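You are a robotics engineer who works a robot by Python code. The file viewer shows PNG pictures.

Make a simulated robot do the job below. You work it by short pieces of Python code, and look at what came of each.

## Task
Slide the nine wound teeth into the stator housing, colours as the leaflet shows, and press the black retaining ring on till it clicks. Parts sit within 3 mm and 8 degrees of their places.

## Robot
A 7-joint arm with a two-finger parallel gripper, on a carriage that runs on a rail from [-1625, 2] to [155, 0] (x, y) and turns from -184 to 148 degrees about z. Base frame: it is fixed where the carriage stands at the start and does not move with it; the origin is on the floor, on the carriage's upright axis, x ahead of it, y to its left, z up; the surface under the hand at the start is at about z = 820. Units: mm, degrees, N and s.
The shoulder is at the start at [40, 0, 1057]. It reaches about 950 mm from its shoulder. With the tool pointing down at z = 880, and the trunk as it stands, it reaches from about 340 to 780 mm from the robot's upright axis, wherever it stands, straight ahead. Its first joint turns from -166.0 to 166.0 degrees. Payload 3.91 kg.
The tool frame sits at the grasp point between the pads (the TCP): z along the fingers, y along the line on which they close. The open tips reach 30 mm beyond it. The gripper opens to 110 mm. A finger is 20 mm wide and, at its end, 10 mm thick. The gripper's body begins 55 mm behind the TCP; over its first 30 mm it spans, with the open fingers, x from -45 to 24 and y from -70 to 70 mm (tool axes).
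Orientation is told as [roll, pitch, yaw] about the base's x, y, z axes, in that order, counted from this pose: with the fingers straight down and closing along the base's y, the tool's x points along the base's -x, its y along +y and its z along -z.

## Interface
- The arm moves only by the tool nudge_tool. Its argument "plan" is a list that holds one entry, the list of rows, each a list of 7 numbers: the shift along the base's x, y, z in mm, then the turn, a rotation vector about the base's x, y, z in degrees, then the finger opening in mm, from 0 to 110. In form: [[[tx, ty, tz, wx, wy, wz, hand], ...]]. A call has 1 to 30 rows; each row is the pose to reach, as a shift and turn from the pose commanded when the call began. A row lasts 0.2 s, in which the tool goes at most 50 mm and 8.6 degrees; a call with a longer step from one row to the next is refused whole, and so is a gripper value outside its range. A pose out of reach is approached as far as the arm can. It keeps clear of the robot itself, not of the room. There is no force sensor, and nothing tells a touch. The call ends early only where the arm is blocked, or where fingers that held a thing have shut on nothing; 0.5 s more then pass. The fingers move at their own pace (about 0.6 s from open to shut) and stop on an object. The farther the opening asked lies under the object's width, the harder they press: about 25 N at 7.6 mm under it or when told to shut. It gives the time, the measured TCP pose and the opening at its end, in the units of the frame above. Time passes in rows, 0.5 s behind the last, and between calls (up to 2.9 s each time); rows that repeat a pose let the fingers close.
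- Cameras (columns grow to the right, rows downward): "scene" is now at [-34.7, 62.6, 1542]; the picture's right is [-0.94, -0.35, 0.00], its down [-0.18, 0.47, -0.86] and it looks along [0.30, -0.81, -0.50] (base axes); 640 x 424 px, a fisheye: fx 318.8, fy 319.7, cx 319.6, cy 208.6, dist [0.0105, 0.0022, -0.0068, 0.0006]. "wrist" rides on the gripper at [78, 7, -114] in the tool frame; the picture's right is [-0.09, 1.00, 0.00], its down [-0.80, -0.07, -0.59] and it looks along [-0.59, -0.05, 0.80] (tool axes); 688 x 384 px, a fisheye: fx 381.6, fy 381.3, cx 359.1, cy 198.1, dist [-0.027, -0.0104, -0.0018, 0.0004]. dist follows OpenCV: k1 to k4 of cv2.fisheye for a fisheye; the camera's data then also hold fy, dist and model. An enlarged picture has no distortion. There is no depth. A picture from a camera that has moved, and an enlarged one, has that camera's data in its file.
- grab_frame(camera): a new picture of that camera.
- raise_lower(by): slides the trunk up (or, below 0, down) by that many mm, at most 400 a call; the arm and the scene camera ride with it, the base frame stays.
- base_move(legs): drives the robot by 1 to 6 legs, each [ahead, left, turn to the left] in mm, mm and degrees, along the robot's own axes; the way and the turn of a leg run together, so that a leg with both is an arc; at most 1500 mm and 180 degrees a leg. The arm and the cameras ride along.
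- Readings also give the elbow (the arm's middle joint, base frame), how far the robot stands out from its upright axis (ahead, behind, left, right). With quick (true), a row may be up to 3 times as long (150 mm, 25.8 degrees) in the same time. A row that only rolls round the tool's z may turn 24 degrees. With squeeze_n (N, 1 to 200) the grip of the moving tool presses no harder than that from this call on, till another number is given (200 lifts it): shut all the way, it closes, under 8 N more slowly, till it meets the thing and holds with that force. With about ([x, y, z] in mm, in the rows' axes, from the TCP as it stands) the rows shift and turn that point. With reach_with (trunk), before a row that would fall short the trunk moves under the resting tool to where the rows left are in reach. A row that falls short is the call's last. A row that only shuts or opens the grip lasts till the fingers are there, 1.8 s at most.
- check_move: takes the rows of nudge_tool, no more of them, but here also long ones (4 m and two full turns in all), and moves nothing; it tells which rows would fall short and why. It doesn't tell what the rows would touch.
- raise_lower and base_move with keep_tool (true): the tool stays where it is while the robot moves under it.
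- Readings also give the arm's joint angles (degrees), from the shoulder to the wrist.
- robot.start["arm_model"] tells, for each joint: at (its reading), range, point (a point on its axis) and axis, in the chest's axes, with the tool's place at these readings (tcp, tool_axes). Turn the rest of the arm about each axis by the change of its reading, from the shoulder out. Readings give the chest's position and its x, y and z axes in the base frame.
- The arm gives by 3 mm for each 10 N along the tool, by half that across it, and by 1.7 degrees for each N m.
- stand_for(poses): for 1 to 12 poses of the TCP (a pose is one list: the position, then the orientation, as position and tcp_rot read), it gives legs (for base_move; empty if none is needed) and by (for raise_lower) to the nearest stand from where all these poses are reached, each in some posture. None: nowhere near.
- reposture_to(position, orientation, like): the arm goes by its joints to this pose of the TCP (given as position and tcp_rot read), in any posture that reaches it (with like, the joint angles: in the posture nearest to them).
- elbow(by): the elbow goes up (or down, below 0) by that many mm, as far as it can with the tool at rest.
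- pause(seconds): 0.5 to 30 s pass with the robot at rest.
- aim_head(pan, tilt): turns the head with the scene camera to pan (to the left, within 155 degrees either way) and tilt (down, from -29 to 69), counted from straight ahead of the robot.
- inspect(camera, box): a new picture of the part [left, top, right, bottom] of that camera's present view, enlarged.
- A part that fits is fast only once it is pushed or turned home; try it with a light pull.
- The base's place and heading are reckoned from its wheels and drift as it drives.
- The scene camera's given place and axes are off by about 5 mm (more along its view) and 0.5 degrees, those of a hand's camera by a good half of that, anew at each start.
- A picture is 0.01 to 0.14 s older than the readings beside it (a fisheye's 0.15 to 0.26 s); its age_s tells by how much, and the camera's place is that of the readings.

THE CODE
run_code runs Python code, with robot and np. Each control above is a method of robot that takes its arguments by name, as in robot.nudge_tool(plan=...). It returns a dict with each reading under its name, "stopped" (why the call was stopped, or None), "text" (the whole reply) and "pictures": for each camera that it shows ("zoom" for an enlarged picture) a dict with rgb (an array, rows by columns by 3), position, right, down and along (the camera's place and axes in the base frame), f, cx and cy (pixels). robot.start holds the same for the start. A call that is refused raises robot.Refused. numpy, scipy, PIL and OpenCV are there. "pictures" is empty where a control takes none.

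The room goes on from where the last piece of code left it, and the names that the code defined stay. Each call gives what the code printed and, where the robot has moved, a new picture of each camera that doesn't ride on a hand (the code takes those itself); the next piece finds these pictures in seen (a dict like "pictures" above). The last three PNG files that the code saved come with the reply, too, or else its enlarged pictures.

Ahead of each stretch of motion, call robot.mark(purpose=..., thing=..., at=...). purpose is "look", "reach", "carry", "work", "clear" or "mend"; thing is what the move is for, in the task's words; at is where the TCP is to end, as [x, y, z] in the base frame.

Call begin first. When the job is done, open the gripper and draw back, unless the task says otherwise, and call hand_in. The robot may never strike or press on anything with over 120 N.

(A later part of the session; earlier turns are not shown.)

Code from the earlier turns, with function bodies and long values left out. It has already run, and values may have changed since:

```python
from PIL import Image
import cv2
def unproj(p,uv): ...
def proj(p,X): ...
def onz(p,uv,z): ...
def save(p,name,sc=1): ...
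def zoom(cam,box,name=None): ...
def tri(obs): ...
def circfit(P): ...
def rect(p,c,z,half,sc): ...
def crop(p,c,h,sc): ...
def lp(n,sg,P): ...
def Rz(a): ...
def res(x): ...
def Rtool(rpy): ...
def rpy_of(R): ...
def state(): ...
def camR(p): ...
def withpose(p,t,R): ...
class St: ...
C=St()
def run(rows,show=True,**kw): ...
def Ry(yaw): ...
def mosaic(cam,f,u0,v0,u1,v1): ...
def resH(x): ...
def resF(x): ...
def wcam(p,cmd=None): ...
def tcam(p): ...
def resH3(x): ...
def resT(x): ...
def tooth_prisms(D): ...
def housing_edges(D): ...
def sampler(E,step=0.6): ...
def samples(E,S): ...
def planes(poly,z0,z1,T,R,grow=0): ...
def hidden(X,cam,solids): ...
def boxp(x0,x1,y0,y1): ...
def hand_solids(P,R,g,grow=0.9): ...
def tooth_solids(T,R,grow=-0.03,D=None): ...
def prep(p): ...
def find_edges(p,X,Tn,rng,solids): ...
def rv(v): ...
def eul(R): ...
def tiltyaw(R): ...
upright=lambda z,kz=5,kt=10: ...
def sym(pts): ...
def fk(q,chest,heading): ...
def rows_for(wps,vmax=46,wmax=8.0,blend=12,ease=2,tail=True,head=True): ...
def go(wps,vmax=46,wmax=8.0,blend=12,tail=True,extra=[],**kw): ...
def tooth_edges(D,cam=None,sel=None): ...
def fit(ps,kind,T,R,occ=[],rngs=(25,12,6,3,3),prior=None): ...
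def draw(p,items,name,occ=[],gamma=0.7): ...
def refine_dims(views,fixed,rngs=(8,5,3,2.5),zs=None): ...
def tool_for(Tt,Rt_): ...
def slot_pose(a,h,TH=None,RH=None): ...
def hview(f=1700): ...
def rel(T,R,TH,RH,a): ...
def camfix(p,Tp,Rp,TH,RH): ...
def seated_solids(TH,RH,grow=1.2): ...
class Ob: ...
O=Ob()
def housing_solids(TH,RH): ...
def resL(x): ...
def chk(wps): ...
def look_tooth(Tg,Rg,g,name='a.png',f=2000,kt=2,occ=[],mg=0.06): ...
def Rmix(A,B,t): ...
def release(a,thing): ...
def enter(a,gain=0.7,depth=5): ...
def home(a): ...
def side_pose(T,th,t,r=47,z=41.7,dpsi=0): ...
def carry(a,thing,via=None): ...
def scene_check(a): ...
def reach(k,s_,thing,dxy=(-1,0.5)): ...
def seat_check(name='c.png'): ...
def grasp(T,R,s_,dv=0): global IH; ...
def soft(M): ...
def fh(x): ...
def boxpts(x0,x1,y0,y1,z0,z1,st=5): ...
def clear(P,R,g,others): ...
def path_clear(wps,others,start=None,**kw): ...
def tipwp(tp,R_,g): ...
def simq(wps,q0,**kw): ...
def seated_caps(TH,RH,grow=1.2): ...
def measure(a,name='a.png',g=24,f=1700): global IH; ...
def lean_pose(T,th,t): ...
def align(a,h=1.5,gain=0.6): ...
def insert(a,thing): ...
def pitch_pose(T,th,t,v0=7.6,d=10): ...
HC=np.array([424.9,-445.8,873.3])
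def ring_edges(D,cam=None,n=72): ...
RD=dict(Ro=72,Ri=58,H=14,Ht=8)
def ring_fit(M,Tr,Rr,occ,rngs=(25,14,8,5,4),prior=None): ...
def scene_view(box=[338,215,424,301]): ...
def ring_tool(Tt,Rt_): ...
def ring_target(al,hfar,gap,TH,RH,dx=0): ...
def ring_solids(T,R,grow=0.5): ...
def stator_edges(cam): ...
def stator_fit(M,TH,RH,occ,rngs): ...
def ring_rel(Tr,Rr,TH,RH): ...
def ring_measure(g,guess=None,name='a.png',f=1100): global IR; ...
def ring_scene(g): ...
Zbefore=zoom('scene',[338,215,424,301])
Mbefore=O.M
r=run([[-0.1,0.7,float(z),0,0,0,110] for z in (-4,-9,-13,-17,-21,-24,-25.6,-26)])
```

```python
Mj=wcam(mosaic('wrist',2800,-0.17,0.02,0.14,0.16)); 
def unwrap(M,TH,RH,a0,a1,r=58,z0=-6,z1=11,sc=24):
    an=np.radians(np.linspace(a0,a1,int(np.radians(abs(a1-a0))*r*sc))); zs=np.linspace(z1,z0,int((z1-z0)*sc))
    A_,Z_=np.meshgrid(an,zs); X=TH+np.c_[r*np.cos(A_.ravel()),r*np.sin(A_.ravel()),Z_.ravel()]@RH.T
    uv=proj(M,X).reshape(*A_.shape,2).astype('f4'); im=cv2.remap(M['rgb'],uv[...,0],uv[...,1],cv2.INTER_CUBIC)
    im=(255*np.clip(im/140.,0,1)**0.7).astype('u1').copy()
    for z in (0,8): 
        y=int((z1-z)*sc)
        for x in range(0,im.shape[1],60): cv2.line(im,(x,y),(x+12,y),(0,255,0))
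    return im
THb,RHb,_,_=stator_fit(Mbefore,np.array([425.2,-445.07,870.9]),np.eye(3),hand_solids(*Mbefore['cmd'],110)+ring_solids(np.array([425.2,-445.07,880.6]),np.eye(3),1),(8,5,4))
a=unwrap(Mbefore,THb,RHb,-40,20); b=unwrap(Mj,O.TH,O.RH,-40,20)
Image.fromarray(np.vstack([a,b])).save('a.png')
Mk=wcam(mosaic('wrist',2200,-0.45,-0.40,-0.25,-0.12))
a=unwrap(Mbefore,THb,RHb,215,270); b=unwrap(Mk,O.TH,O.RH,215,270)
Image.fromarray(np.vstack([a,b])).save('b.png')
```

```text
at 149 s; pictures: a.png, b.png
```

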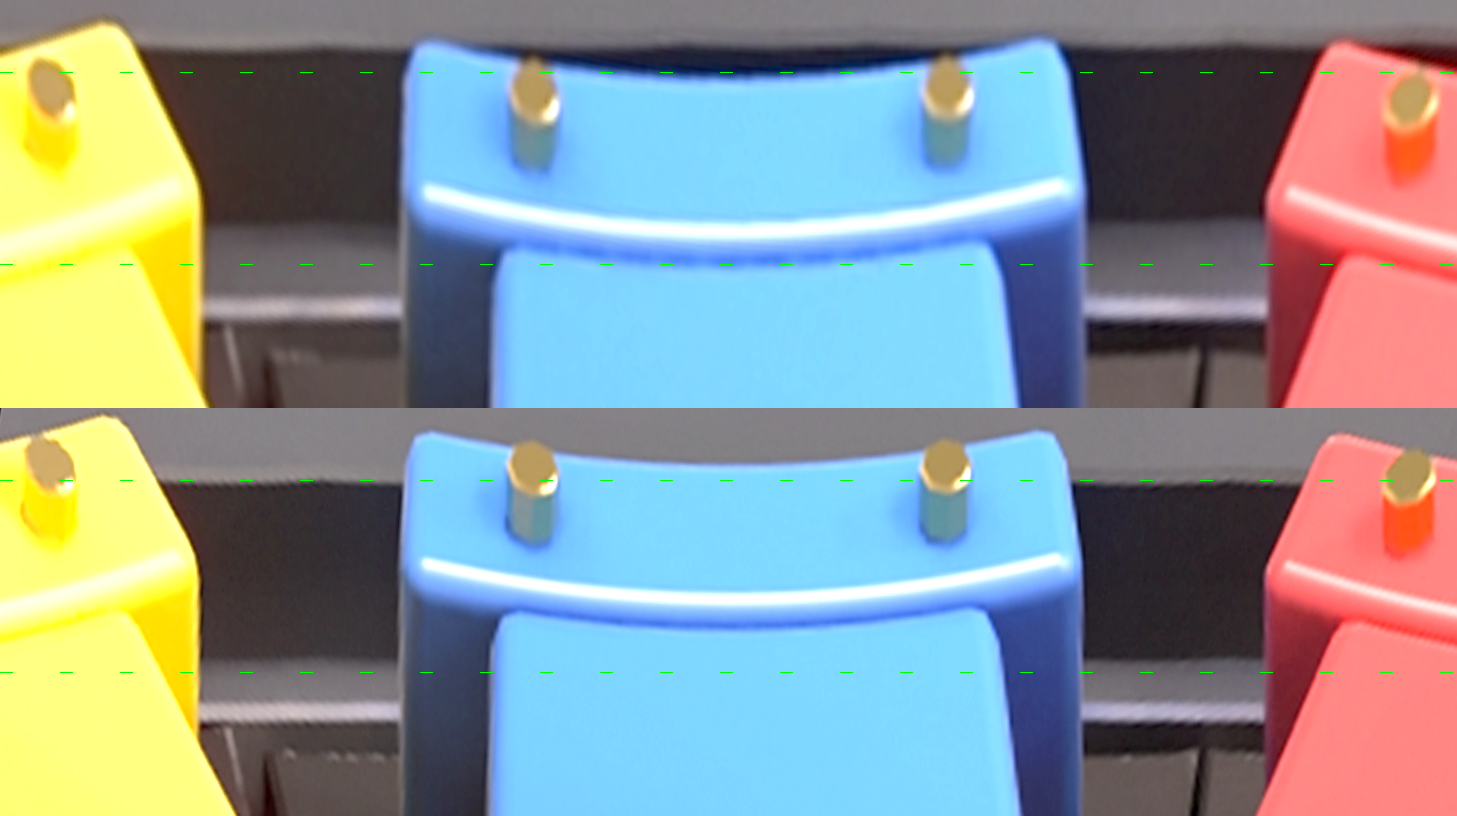

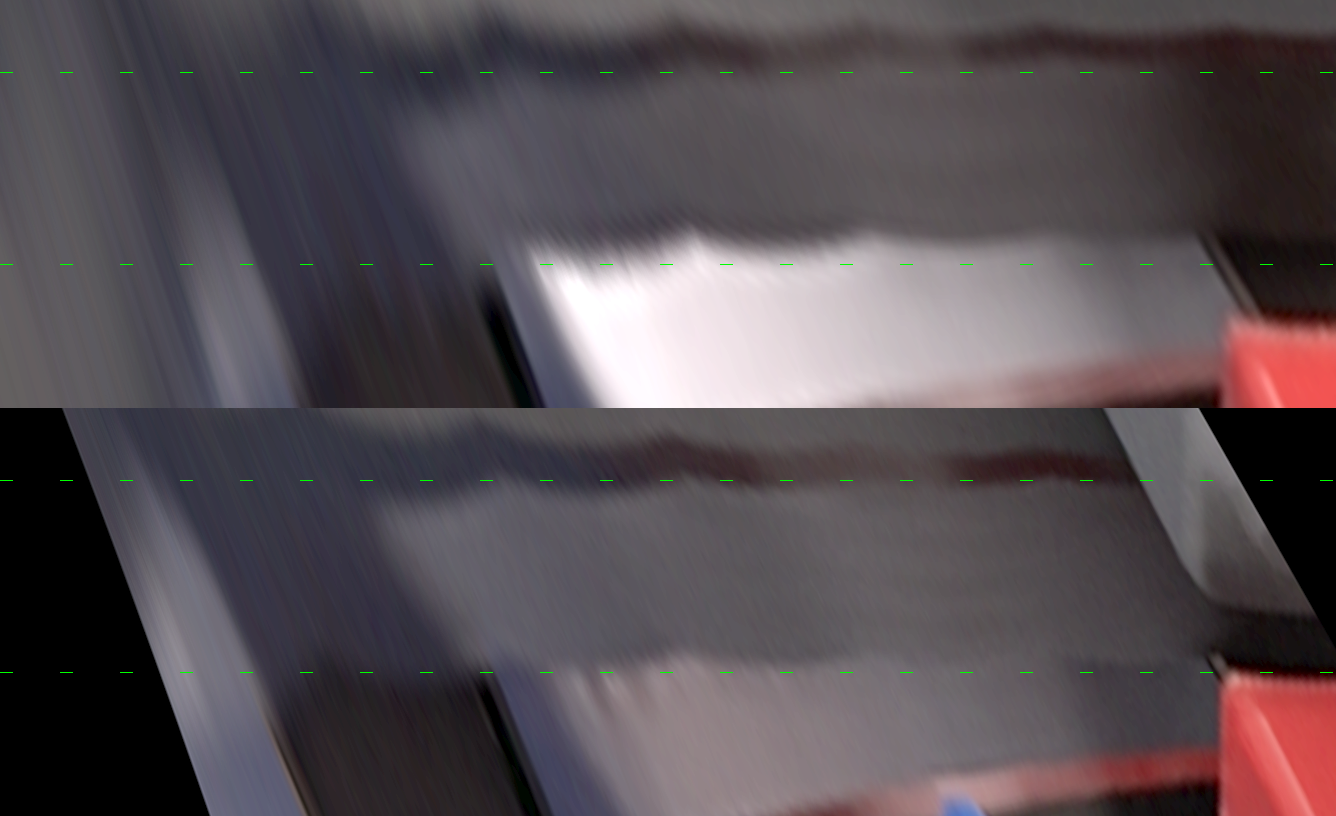

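```python
robot.mark(purpose='reach',thing='black retaining ring',at=[364,-445.5,903])
r=go([((425.2,-445,932),Ry(0),110),((364,-445.3,932),Ry(0),110),((364,-445.3,918),Ry(0),110)],vmax=20,blend=6)
O.TH=HC+[0.3,0.3,-1]
ring_measure(110,guess=(O.TH+[0,0,8.3],np.eye(3)),f=1400); Tn,Rn=ring_scene(110)
print('finger edges rel. housing',O.RH.T@(C.p+C.R@[-10,55,30]-O.TH),O.RH.T@(C.p+C.R@[-10,-55,30]-O.TH))
```

```text
t 150.4 rows 8 cmd [ 364.  -445.3  918. ] [0. 0. 0.] meas [363.9, -444.9, 918.2] [0.0, 0.2, -0.1] grip 109.5 q [59.8, 36.0, 49.2, 115.0, -37.9, 46.6, -33.6] stopped None
housing [ 425.65 -446.26  872.64] [-0.32  0.14  0.02] {'n': 752, 'vis': 752, 'inl': 0.96, 'med': 0.41} ring {'n': 560, 'vis': 579, 'inl': 0.85, 'med': 0.46}
skirt centre [-0.35  0.3  -2.6 ] tilt [-2.14 -0.53] far [ -0.44 -68.1   -3.23] near [-0.26 68.69 -1.96]
two cams skirt centre [-0.33 -0.03 -4.2 ] tilt [-1.16  0.16] far [ -0.42 -68.43  -4.01] near [-0.24 68.37 -4.4 ] {'n': 909, 'vis': 933, 'inl': 0.95, 'med': 0.27} {'n': 970, 'vis': 1256, 'inl': 0.67, 'med': 0.68}
finger edges rel. housing [-51.55  55.94  15.78] [-51.59 -54.06  15.51]
at 150 s; pictures: scene, a.png, c.png
```

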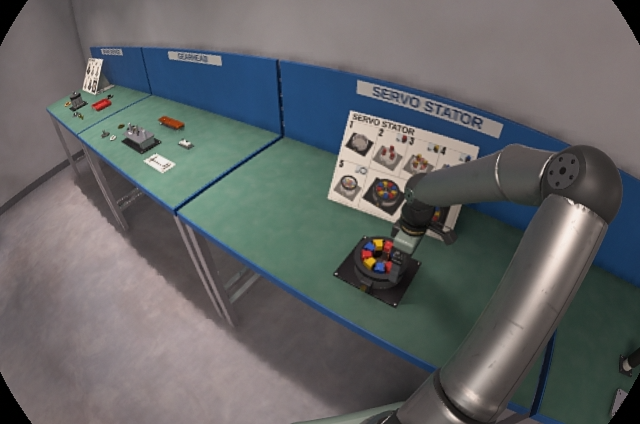

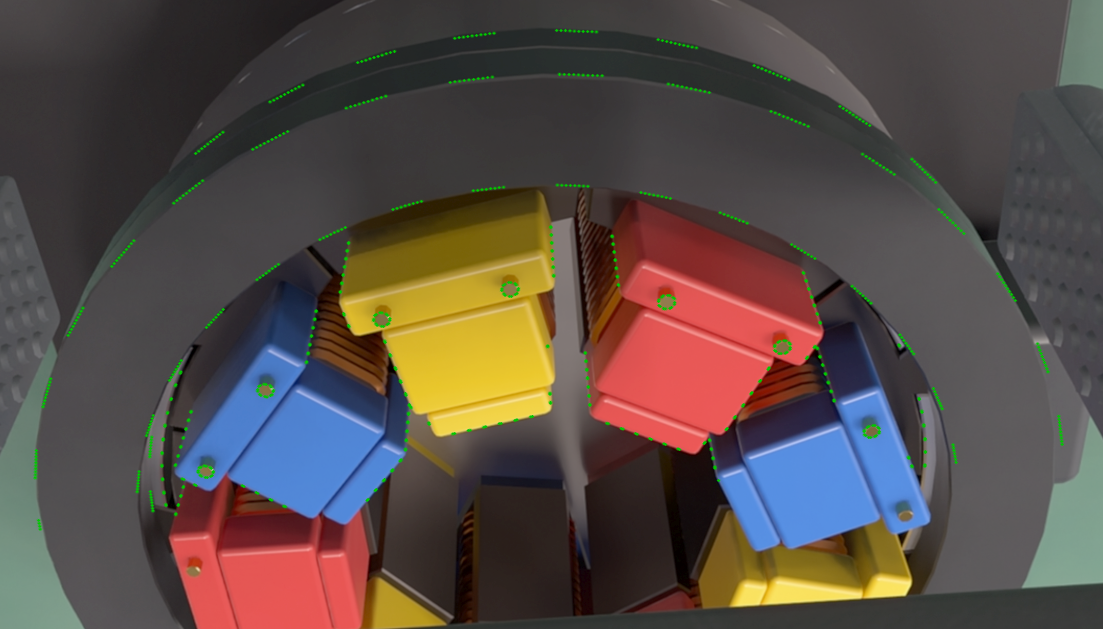

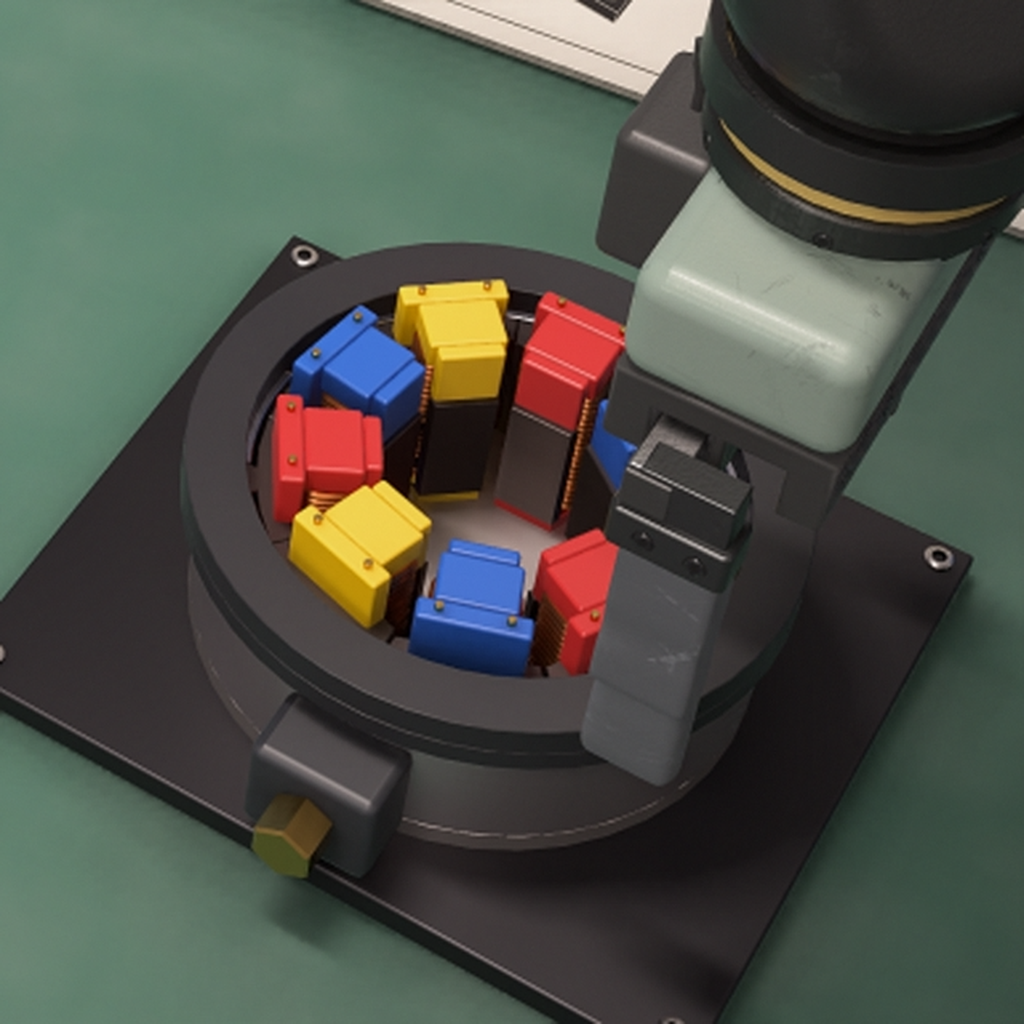

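```python
def ring_height(Zraw,P,R,g):
    Z=withpose(Zraw,Zraw['position']-(np.array([423.5,-439.9,877.3])-HC),camR(Zraw)); Z['rs']=0.5
    occ=hand_solids(P,R,g,5)+[planes(boxp(20,115,-15,30),-160,-90,P,R,3),planes(boxp(-50,50,-50,50),-300,-100,P,R,3),planes(boxp(-15,15,-90,90),-70,-40,P,R,3)]
    Tq,Rq,iq,_=stator_fit(Z,HC,np.eye(3),occ+ring_solids(HC+[0,0,9],np.eye(3),2),(14,8,4,3))
    Z2=camfix(Z,Tq,Rq,np.zeros(3),np.eye(3)); A=Rq.T
    occ=[(N@Rq,d-N@Tq) for N,d in occ]+seated_caps(np.zeros(3),np.eye(3),1)
    E=[e for e in ring_edges(RD,Z2['position']) if e[2]>0.6]
    T2,R2,i2=fit(Z2,E,[0,0,8.7],np.eye(3),occ,rngs=(10,6,4),prior=lambda T,R:[3*tiltyaw(R)[2],200*(T[1]-0.1),*(100*tiltyaw(R)[:2])])
    print('ring top',T2,i2,iq)
ring_height(Zbefore,np.array([424.38,-387.33,933.85]),Rtool([7,-0.4,0]),28)
Znow=zoom('scene',[338,215,424,301]); ring_height(Znow,C.p,C.R,110)
Image.fromarray(np.hstack([(255*(z['rgb'][370:500,220:370]/255.)**0.6).astype('u1') for z in (Zbefore,Znow)])).resize((1500,650),Image.LANCZOS).save('a.png')
```

```text
ring top [-0.19  0.1   9.35] {'n': 679, 'vis': 679, 'inl': 0.93, 'med': 0.44} {'n': 607, 'vis': 621, 'inl': 0.95, 'med': 0.31}
ring top [0.18 0.1  8.2 ] {'n': 822, 'vis': 853, 'inl': 0.95, 'med': 0.46} {'n': 870, 'vis': 892, 'inl': 0.95, 'med': 0.27}
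at 150 s; pictures: a.png
```

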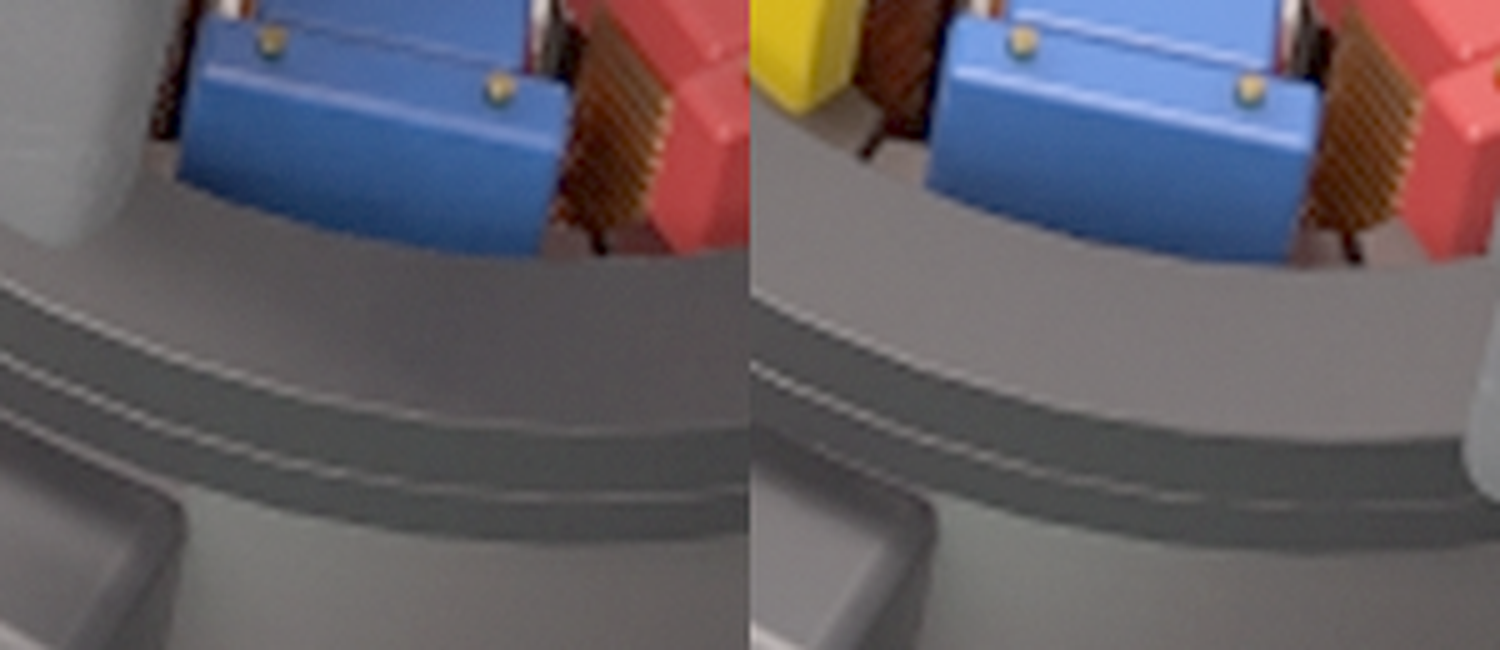

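```python
r=go([(C.p+[1.3,-0.7,-6],C.R,110),(C.p+[1.3,-0.7,-16],C.R,110)],vmax=10,blend=3,extra=[0],squeeze_n=9)
z0_=r['position'][2]
Ma=wcam(mosaic('wrist',1400,-0.45,-0.3,0.4,0.18))
robot.mark(purpose='work',thing='black retaining ring',at=[float(C.p[0]),float(C.p[1]),float(C.p[2]+2.5)])
r=run([[0,0,1.6,0,0,0,0],[0,0,2.4,0,0,0,0],[0,0,2.5,0,0,0,0]])
print('hand rose',r['position'][2]-z0_)
Zp=zoom('scene',[338,215,424,301],'c.png'); ring_height(Zp,C.p,C.R,r['grip_width'])
Mb=wcam(mosaic('wrist',1400,-0.45,-0.3,0.4,0.18)); Image.fromarray(np.vstack([Ma['rgb'],Mb['rgb']])).save('a.png')
```

```text
t 153.1 rows 5 cmd [ 365.3 -446.   902. ] [0. 0. 0.] meas [364.7, -447.5, 903.0] [0.1, 0.4, -0.3] grip 101.0 q [58.0, 37.4, 47.0, 115.2, -39.6, 44.9, -32.2] stopped None
t 154.4 rows 3 cmd [ 365.3 -446.   904.5] [0. 0. 0.] meas [362.9, -446.0, 904.2] [0.3, 0.7, -0.2] grip 99.4 q [57.9, 37.2, 47.1, 115.0, -39.3, 45.5, -32.6] stopped None
hand rose 1.2000000000000455
ring top [0.66 0.1  9.66] {'n': 789, 'vis': 822, 'inl': 0.91, 'med': 0.46} {'n': 779, 'vis': 802, 'inl': 0.95, 'med': 0.3}
at 154 s; pictures: scene, c.png, a.png
```

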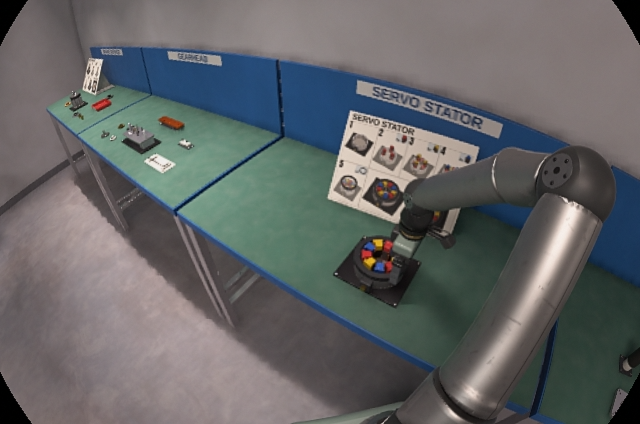

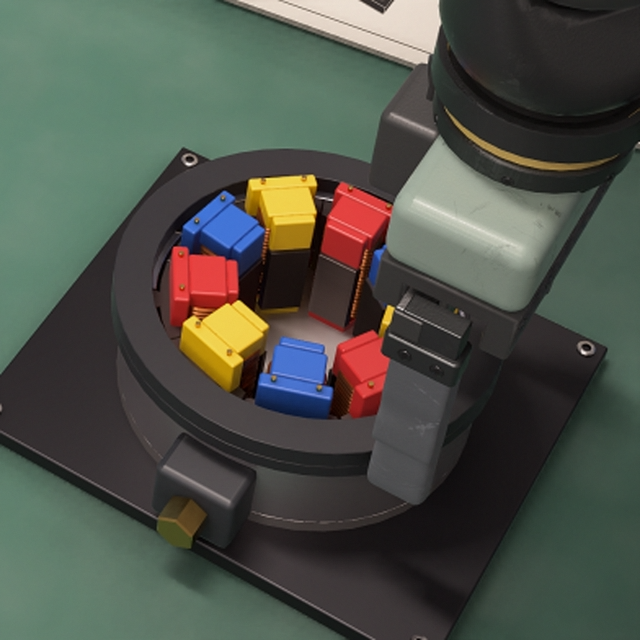

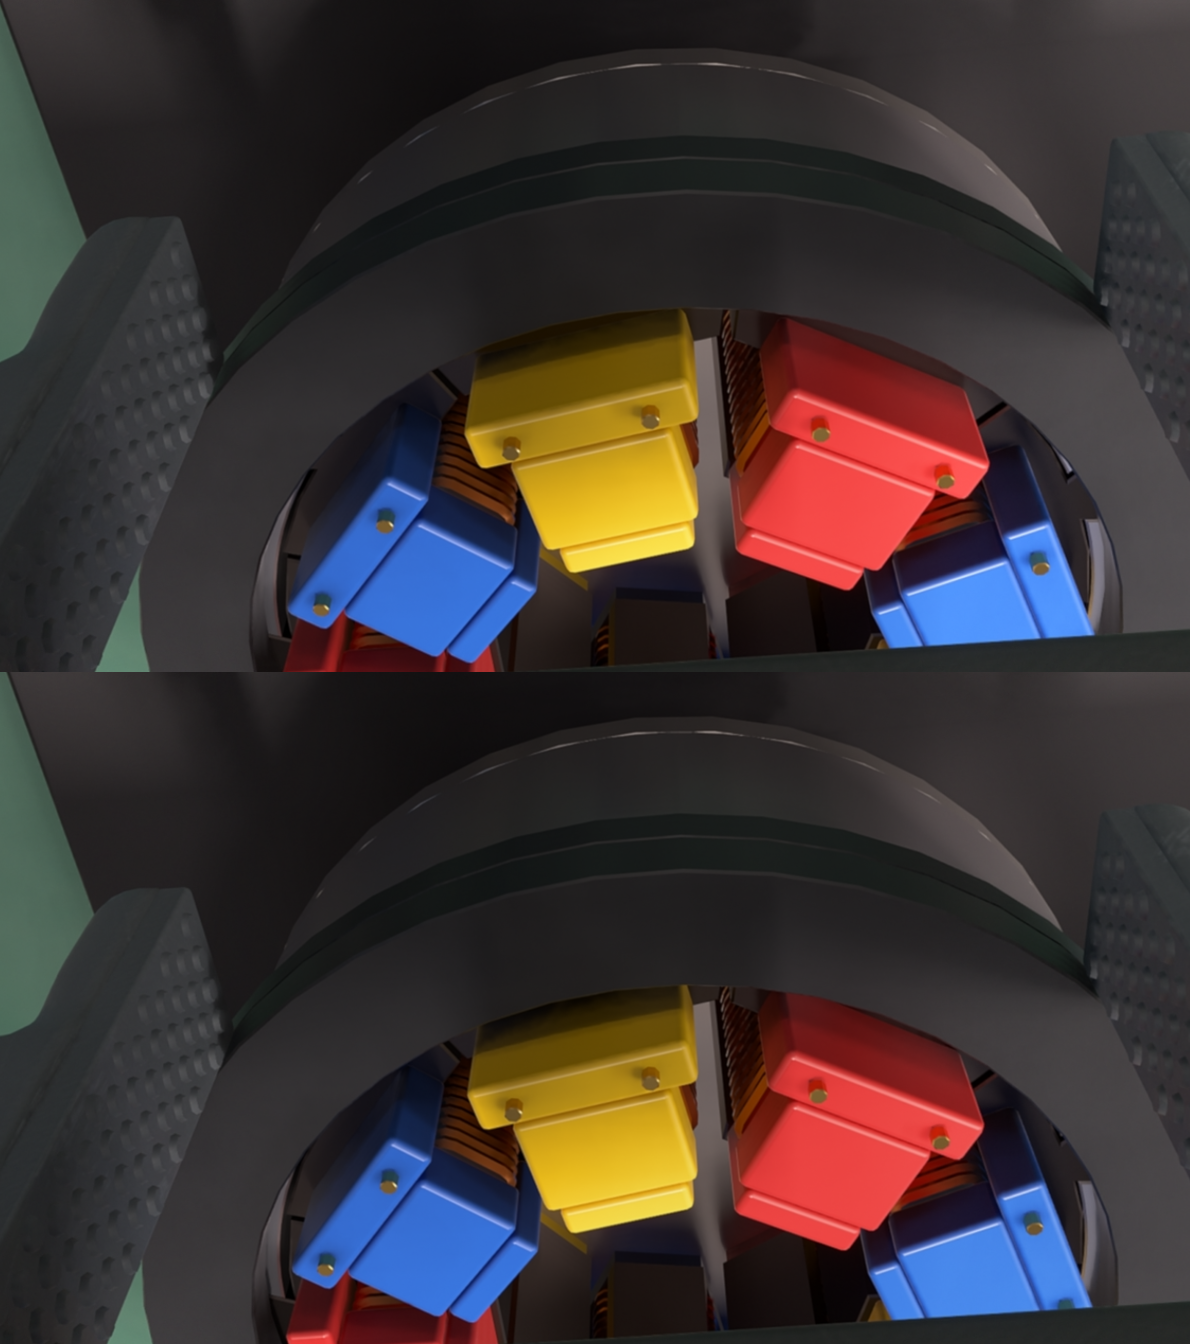

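```python
def ring_height(Zraw,P,R,g,z0=8.7,kt=100,x0=0):
    Z=withpose(Zraw,Zraw['position']-(np.array([423.5,-439.9,877.3])-HC),camR(Zraw)); Z['rs']=0.5
    occ=hand_solids(P,R,g,5)+[planes(boxp(20,115,-15,30),-160,-90,P,R,3),planes(boxp(-50,50,-50,50),-300,-100,P,R,3),planes(boxp(-15,15,-90,90),-70,-40,P,R,3)]
    Tq,Rq,iq,_=stator_fit(Z,HC,np.eye(3),occ+ring_solids(HC+[0,0,z0],np.eye(3),2),(14,8,4,3))
    Z2=camfix(Z,Tq,Rq,np.zeros(3),np.eye(3)); A=Rq.T
    occ=[(N@Rq,d-N@Tq) for N,d in occ]+seated_caps(np.zeros(3),np.eye(3),1)
    E=[e for e in ring_edges(RD,Z2['position']) if e[2]>0.6]
    T2,R2,i2=fit(Z2,E,[x0,0,z0],np.eye(3),occ,rngs=(14,10,6,4),prior=lambda T,R:[3*tiltyaw(R)[2],200*(T[1]-0.1),*(kt*tiltyaw(R)[:2])])
    print('ring top',T2,'tilt',tiltyaw(R2)[:2],i2['inl'],iq['inl']); return T2,R2
ring_height(Zbefore,np.array([424.38,-387.33,933.85]),Rtool([7,-0.4,0]),28,kt=0.1)
ring_height(Znow,np.array([364,-445.3,918]),Ry(0),110,kt=0.1)
ring_height(Zp,C.p,C.R,99,kt=0.1)
r=run([[0,0,1.6,0,0,0,0],[0,0,2.4,0,0,0,0],[0,0,2.5,0,0,0,0]])
Zp2=zoom('scene',[338,215,424,301],'c.png'); ring_height(Zp2,C.p,C.R,r['grip_width'],z0=10.5,kt=0.1)
Mc=wcam(mosaic('wrist',1400,-0.45,-0.3,0.4,0.18)); Image.fromarray(np.vstack([Mb['rgb'],Mc['rgb']])).save('a.png')
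```

```text
ring top [-0.09  0.1  10.68] tilt [-1.35  1.08] 0.96 0.95
ring top [0.14 0.1  8.21] tilt [-0.06  0.14] 0.95 0.95
ring top [0.68 0.1  9.92] tilt [0.51 0.12] 0.94 0.95
t 155.6 rows 3 cmd [ 365.3 -446.   907. ] [0. 0. 0.] meas [363.4, -446.5, 906.8] [0.5, 0.5, 0.2] grip 97.6 q [58.4, 37.2, 47.5, 114.8, -38.7, 45.9, -33.5] stopped None
ring top [ 0.84  0.1  10.79] tilt [ 1.52 -0.4 ] 0.94 0.95
at 156 s; pictures: scene, c.png, a.png
```

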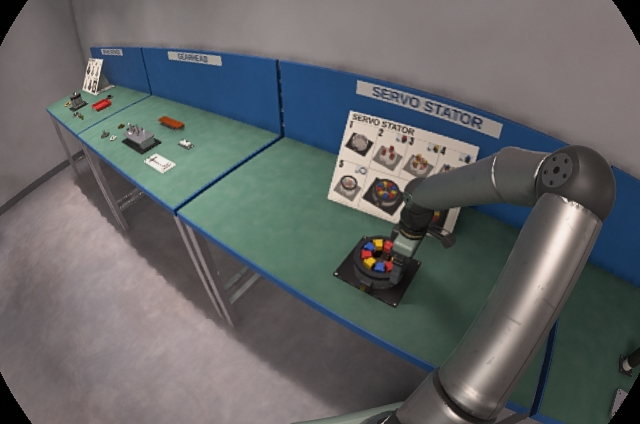

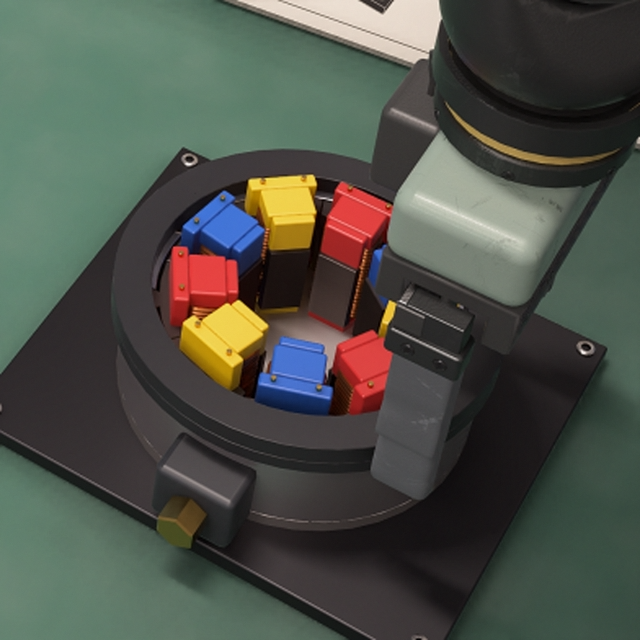

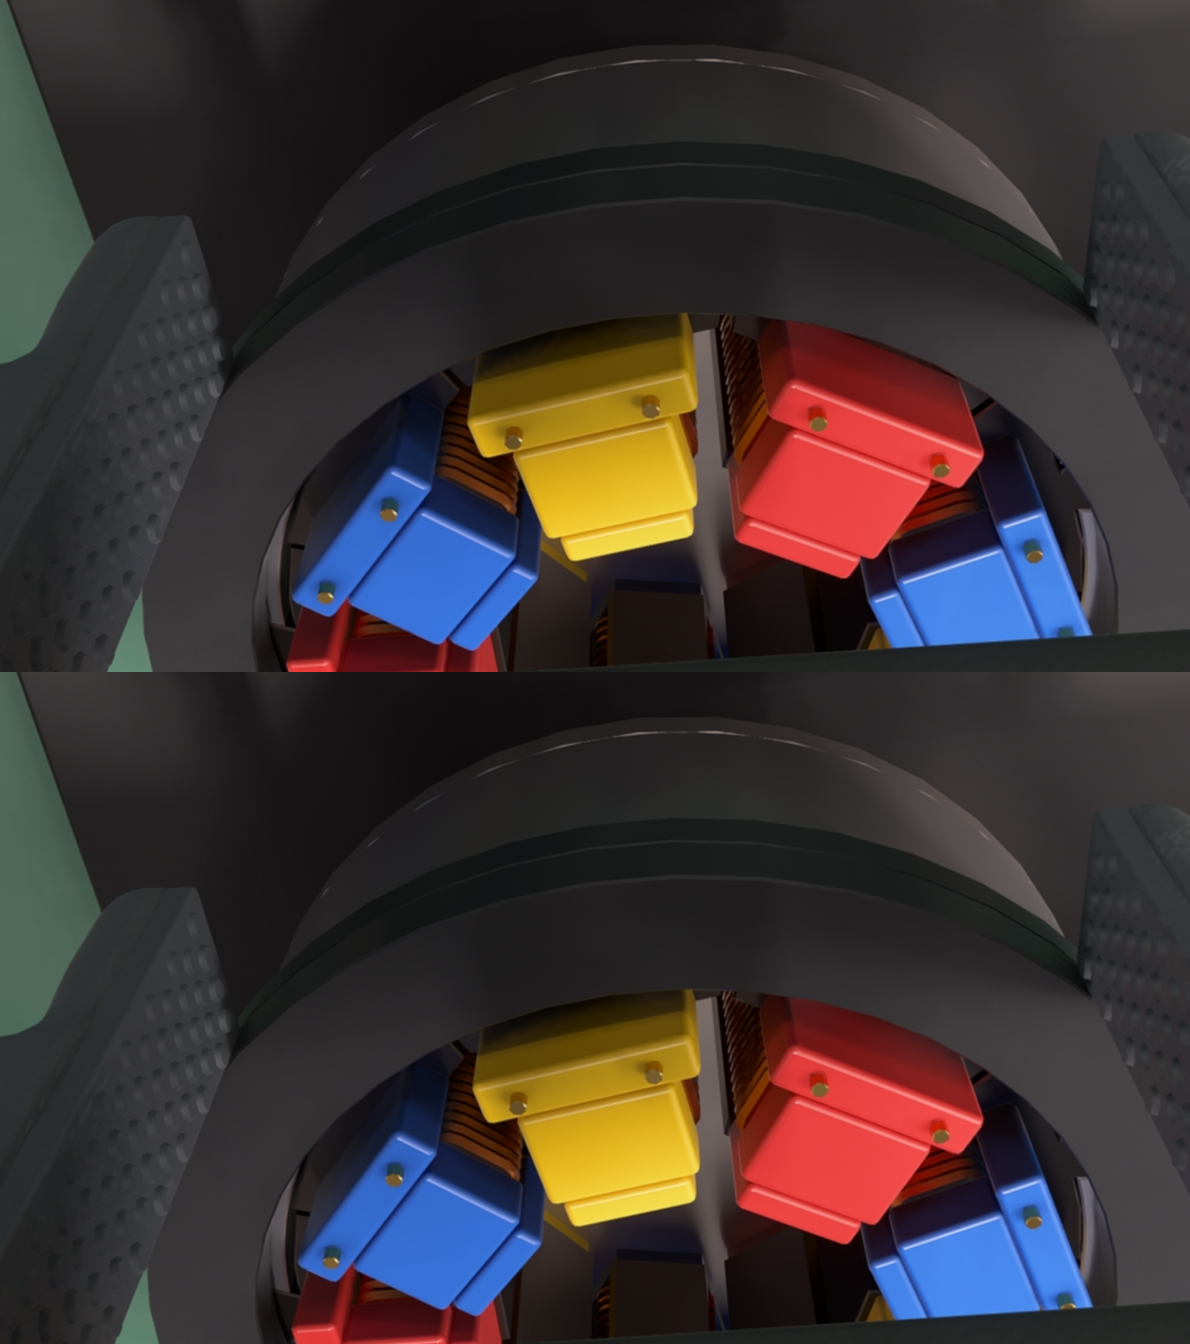

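```python
def wrist_ring(M,g,z0=8.3,THg=None):
    hs=hand_solids(*M['cmd'],g); Ms=soft(M); TH=np.array([425.65,-446.26,872.64]) if THg is None else THg
    TH,RH,ih,_=stator_fit(Ms,TH,np.eye(3),hs+ring_solids(TH+[0,0,z0],np.eye(3),2),(20,12,8))
    TH,RH,ih,_=stator_fit(M,TH,RH,hs+ring_solids(TH+[0,0,z0],np.eye(3),1.5),(8,5,4))
    Mq=camfix(Ms,TH,RH,np.zeros(3),np.eye(3)); occ=[(N@RH,d-N@TH) for N,d in hs]+seated_caps(np.zeros(3),np.eye(3),1)
    E=[e for e in ring_edges(RD,Mq['position']) if e[2]>0.6]
    T2,R2,i2=fit(Mq,E,[0,0,z0],np.eye(3),occ,rngs=(16,10,6,4),prior=lambda T,R:[3*tiltyaw(R)[2],*(100*tiltyaw(R)[:2])])
    print('housing',TH,tiltyaw(RH),ih['inl'],'ring',T2,i2['inl'],'tip in housing',RH.T@(M['cmd'][0]+M['cmd'][1]@[-10,0,30]-TH))
for M_,g,z0 in ((O.M,110,8.3),(Ma,101,8.5),(Mb,99,10),(Mc,98,12)): wrist_ring(M_,g,z0)
```

```text
housing [ 425.6  -446.25  872.73] [-0.33  0.14  0.02] 0.97 ring [-0.75 -0.02  9.13] 0.91 tip in housing [-51.51   0.93  15.57]
housing [ 427.32 -446.03  873.95] [-0.33  0.01  0.11] 0.86 ring [-0.36 -0.07  8.63] 0.82 tip in housing [-52.03   0.13  -1.66]
housing [ 427.93 -446.2   873.77] [-0.38  0.12 -0.04] 0.85 ring [-0.13 -0.1  11.22] 0.94 tip in housing [-52.62   0.16   1.08]
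housing [ 425.54 -447.18  873.99] [-0.06 -0.43 -1.66] 0.42 ring [ 2.83  1.22 12.92] 0.97 tip in housing [-50.26  -0.25   3.05]
at 156 s; pictures: none, as the robot has not moved
```

```python
robot.mark(purpose='mend',thing='black retaining ring',at=[364,-446,932])
r=run([[0,0,0,0,0,0,110],[-1,0,3,0,0,0,110],[-1.3,0,12,0,0,0,110],[-1.3,0,21,0,0,0,110],[-1.3,0,25,0,0,0,110]],squeeze_n=200)
Zr=zoom('scene',[338,215,424,301],'c.png'); ring_height(Zr,C.p,C.R,110,z0=9,kt=0.1); ring_height(Zr,C.p,C.R,110,z0=9)
Image.fromarray(np.hstack([(255*(z['rgb'][370:500,220:370]/255.)**0.6).astype('u1') for z in (Zbefore,Znow,Zr)])).resize((1800,520),Image.LANCZOS).save('a.png')
```

```text
t 157.1 rows 5 cmd [ 364. -446.  932.] [0. 0. 0.] meas [364.2, -448.4, 933.8] [0.1, 0.2, -0.3] grip 109.6 q [60.1, 34.5, 49.8, 114.1, -35.8, 48.1, -35.2] stopped None
ring top [0.28 0.1  9.63] tilt [0.07 0.17] 0.95 0.94
ring top [0.32 0.1  9.56] tilt [-0.  0.] 0.96 0.94
at 157 s; pictures: scene, c.png, a.png
```

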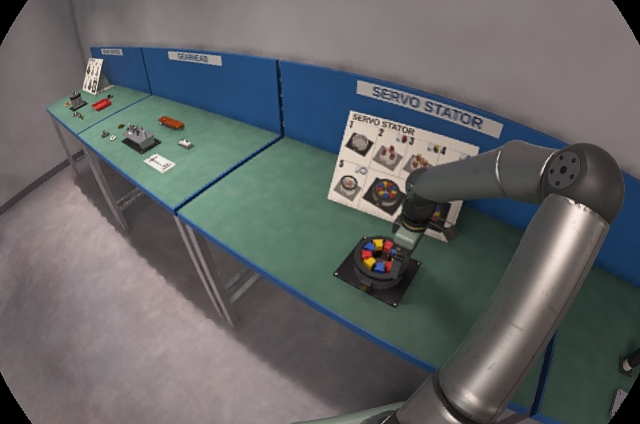

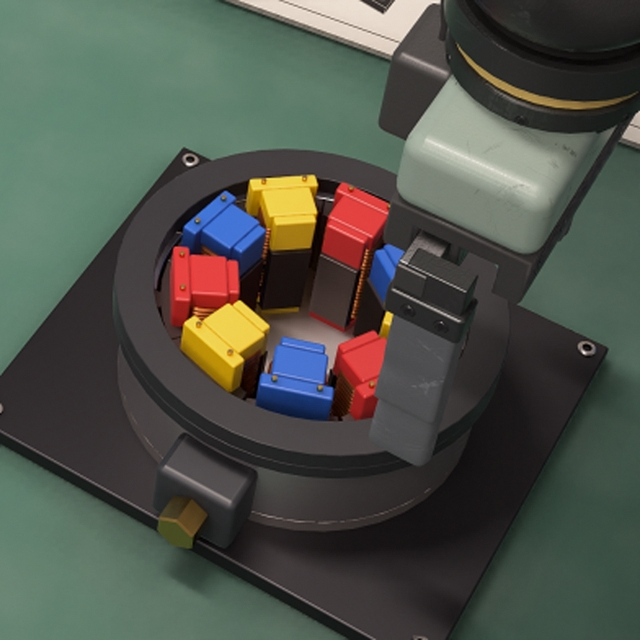

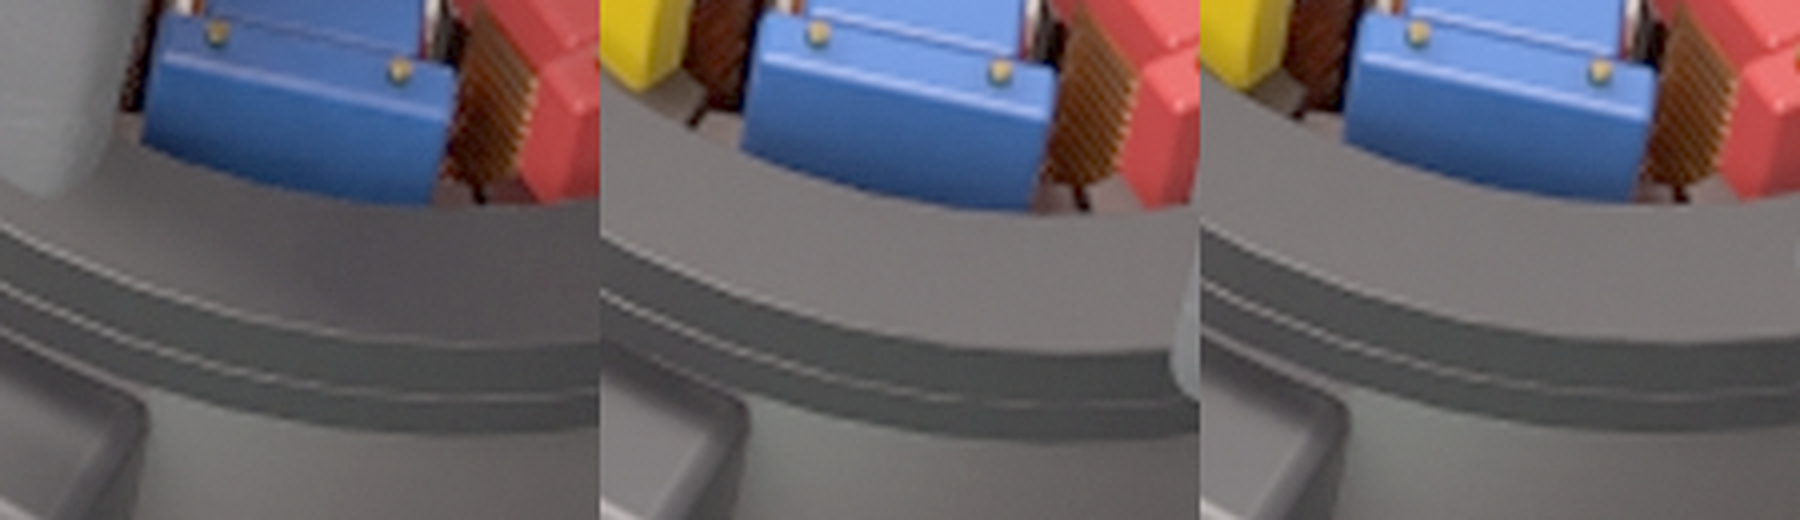

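```python
robot.mark(purpose='mend',thing='black retaining ring',at=[425.3,-445,910])
r=go([((425.3,-444.8,933),Ry(0),110),((425.3,-444.8,923),Ry(0),110)],vmax=24,blend=8)
O.TH,O.RH=HC+[0.3,0.3,-1],np.eye(3)
ring_measure(110,guess=(O.TH+[0,0,9.8],np.eye(3)),f=1400); _=ring_scene(110)
fc=O.RH.T@(C.p+C.R@[0,0,30]-O.TH); print('finger centre',fc)
d=np.clip(0.6*(np.array([0,0.7])-fc[:2]),-2,2)
robot.mark(purpose='work',thing='black retaining ring',at=[425.3,-445,910])
r=run([[float(d[0]),float(d[1]),float(z),0,0,0,110] for z in (-4,-9,-13,-15,-15.4,-15.5)])
O.TH=O.TH.copy(); O.TH[2]=HC[2]-(r['position'][2]-C.p[2])
ring_measure(110,guess=(O.TH+[0,0,9],np.eye(3)),f=1400); _=ring_scene(110)
print('finger centre',O.RH.T@(C.p+C.R@[0,0,30]-O.TH))
```

```text
t 158.6 rows 6 cmd [ 425.3 -444.8  923. ] [0. 0. 0.] meas [426.1, -446.2, 924.1] [0.1, 0.3, -0.3] grip 109.6 q [51.1, 38.6, 48.7, 109.1, -37.8, 50.1, -28.0] stopped None
housing [ 425.08 -445.75  872.03] [-0.34  0.09  0.1 ] {'n': 2173, 'vis': 2174, 'inl': 0.87, 'med': 0.61} ring {'n': 740, 'vis': 740, 'inl': 0.88, 'med': 0.46}
skirt centre [-0.02 -0.21 -3.82] tilt [ 0.67 -0.28] far [ -0.22 -68.61  -4.15] near [ 0.19 68.18 -3.48]
two cams skirt centre [ 0.12 -0.08 -4.3 ] tilt [0.02 0.29] far [ -0.11 -68.48  -3.96] near [ 0.35 68.32 -4.64] {'n': 919, 'vis': 925, 'inl': 0.96, 'med': 0.3} {'n': 1565, 'vis': 1598, 'inl': 0.88, 'med': 0.68}
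finger centre [ 0.34  0.91 20.97]
t 159.9 rows 6 cmd [ 425.09 -444.93  907.5 ] [0. 0. 0.] meas [425.6, -445.9, 909.8] [0.0, 0.3, -0.4] grip 109.6 q [50.1, 39.6, 47.2, 109.7, -39.1, 48.3, -26.9] stopped None
housing [ 425.24 -446.29  870.95] [-0.32  0.03  0.17] {'n': 1805, 'vis': 1805, 'inl': 0.87, 'med': 0.66} ring {'n': 589, 'vis': 589, 'inl': 0.88, 'med': 0.64}
skirt centre [-0.31 -0.07 -4.97] tilt [ 1.08 -0.23] far [ -0.6  -68.47  -5.25] near [-0.02 68.33 -4.7 ]
two cams skirt centre [-0.13  0.08 -5.5 ] tilt [0.14 0.32] far [ -0.4  -68.31  -5.12] near [ 0.13 68.48 -5.89] {'n': 827, 'vis': 833, 'inl': 0.96, 'med': 0.29} {'n': 1327, 'vis': 1360, 'inl': 0.84, 'med': 0.68}
finger centre [-0.11  1.36  6.55]
at 160 s; pictures: scene, a.png, c.png
```

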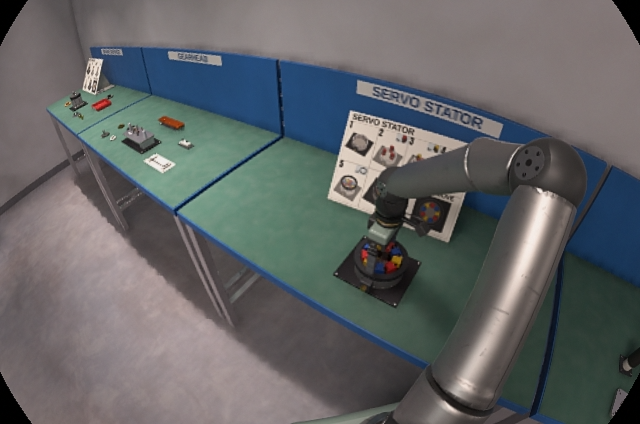

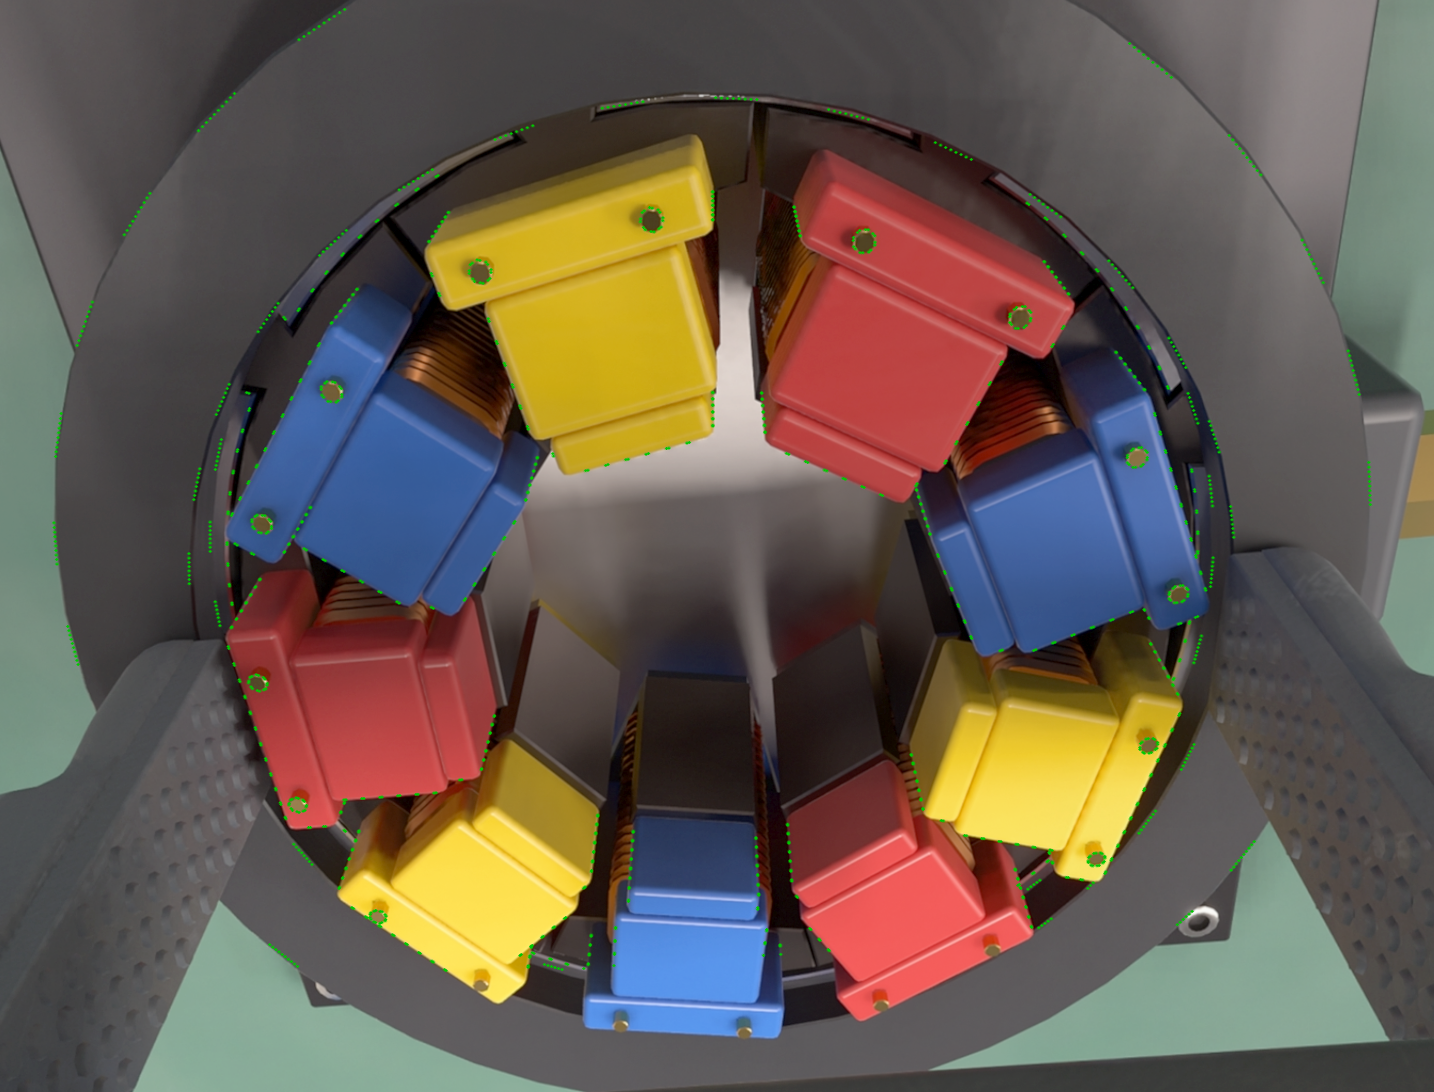

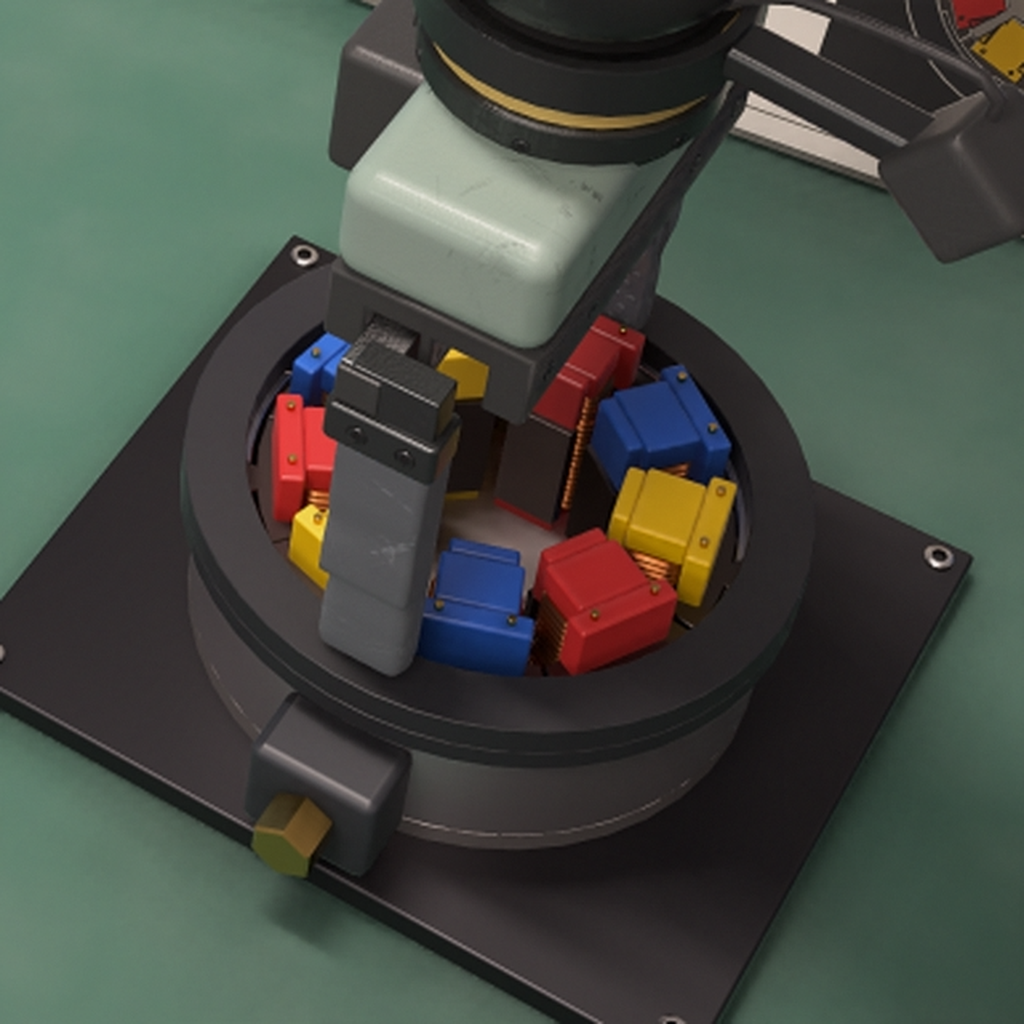

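```python
r=run([[0,0,float(z),0,0,0,110] for z in (-4,-9,-12,-13)])
robot.mark(purpose='reach',thing='black retaining ring',at=[365,-446,903])
r=go([((425.2,-445,932),Ry(0),110),((364,-446,932),Ry(0),110),((364,-446,918),Ry(0),110)],vmax=20,blend=6)
Z3=zoom('scene',[338,215,424,301],'c.png'); ring_height(Z3,C.p,C.R,110,kt=0.1)
Md=wcam(mosaic('wrist',1400,-0.45,-0.3,0.4,0.18)); wrist_ring(Md,110)
```

```text
t 161.0 rows 4 cmd [ 425.09 -444.93  894.5 ] [0. 0. 0.] meas [425.5, -445.9, 909.8] [0.0, 0.2, -0.4] grip 109.6 q [49.9, 39.9, 47.0, 109.4, -39.0, 48.3, -27.0] stopped None
t 163.1 rows 9 cmd [ 364. -446.  918.] [0. 0. 0.] meas [363.6, -448.0, 918.0] [0.2, 0.4, -0.3] grip 109.6 q [59.6, 36.2, 49.0, 114.8, -38.1, 46.6, -33.4] stopped None
ring top [0.15 0.1  8.2 ] tilt [-0.06  0.18] 0.94 0.95
housing [ 426.11 -445.17  873.74] [-0.43  0.19  0.1 ] 0.98 ring [-0.81 -0.03  9.24] 0.91 tip in housing [-52.    -0.79  14.65]
at 163 s; pictures: scene, c.png
```

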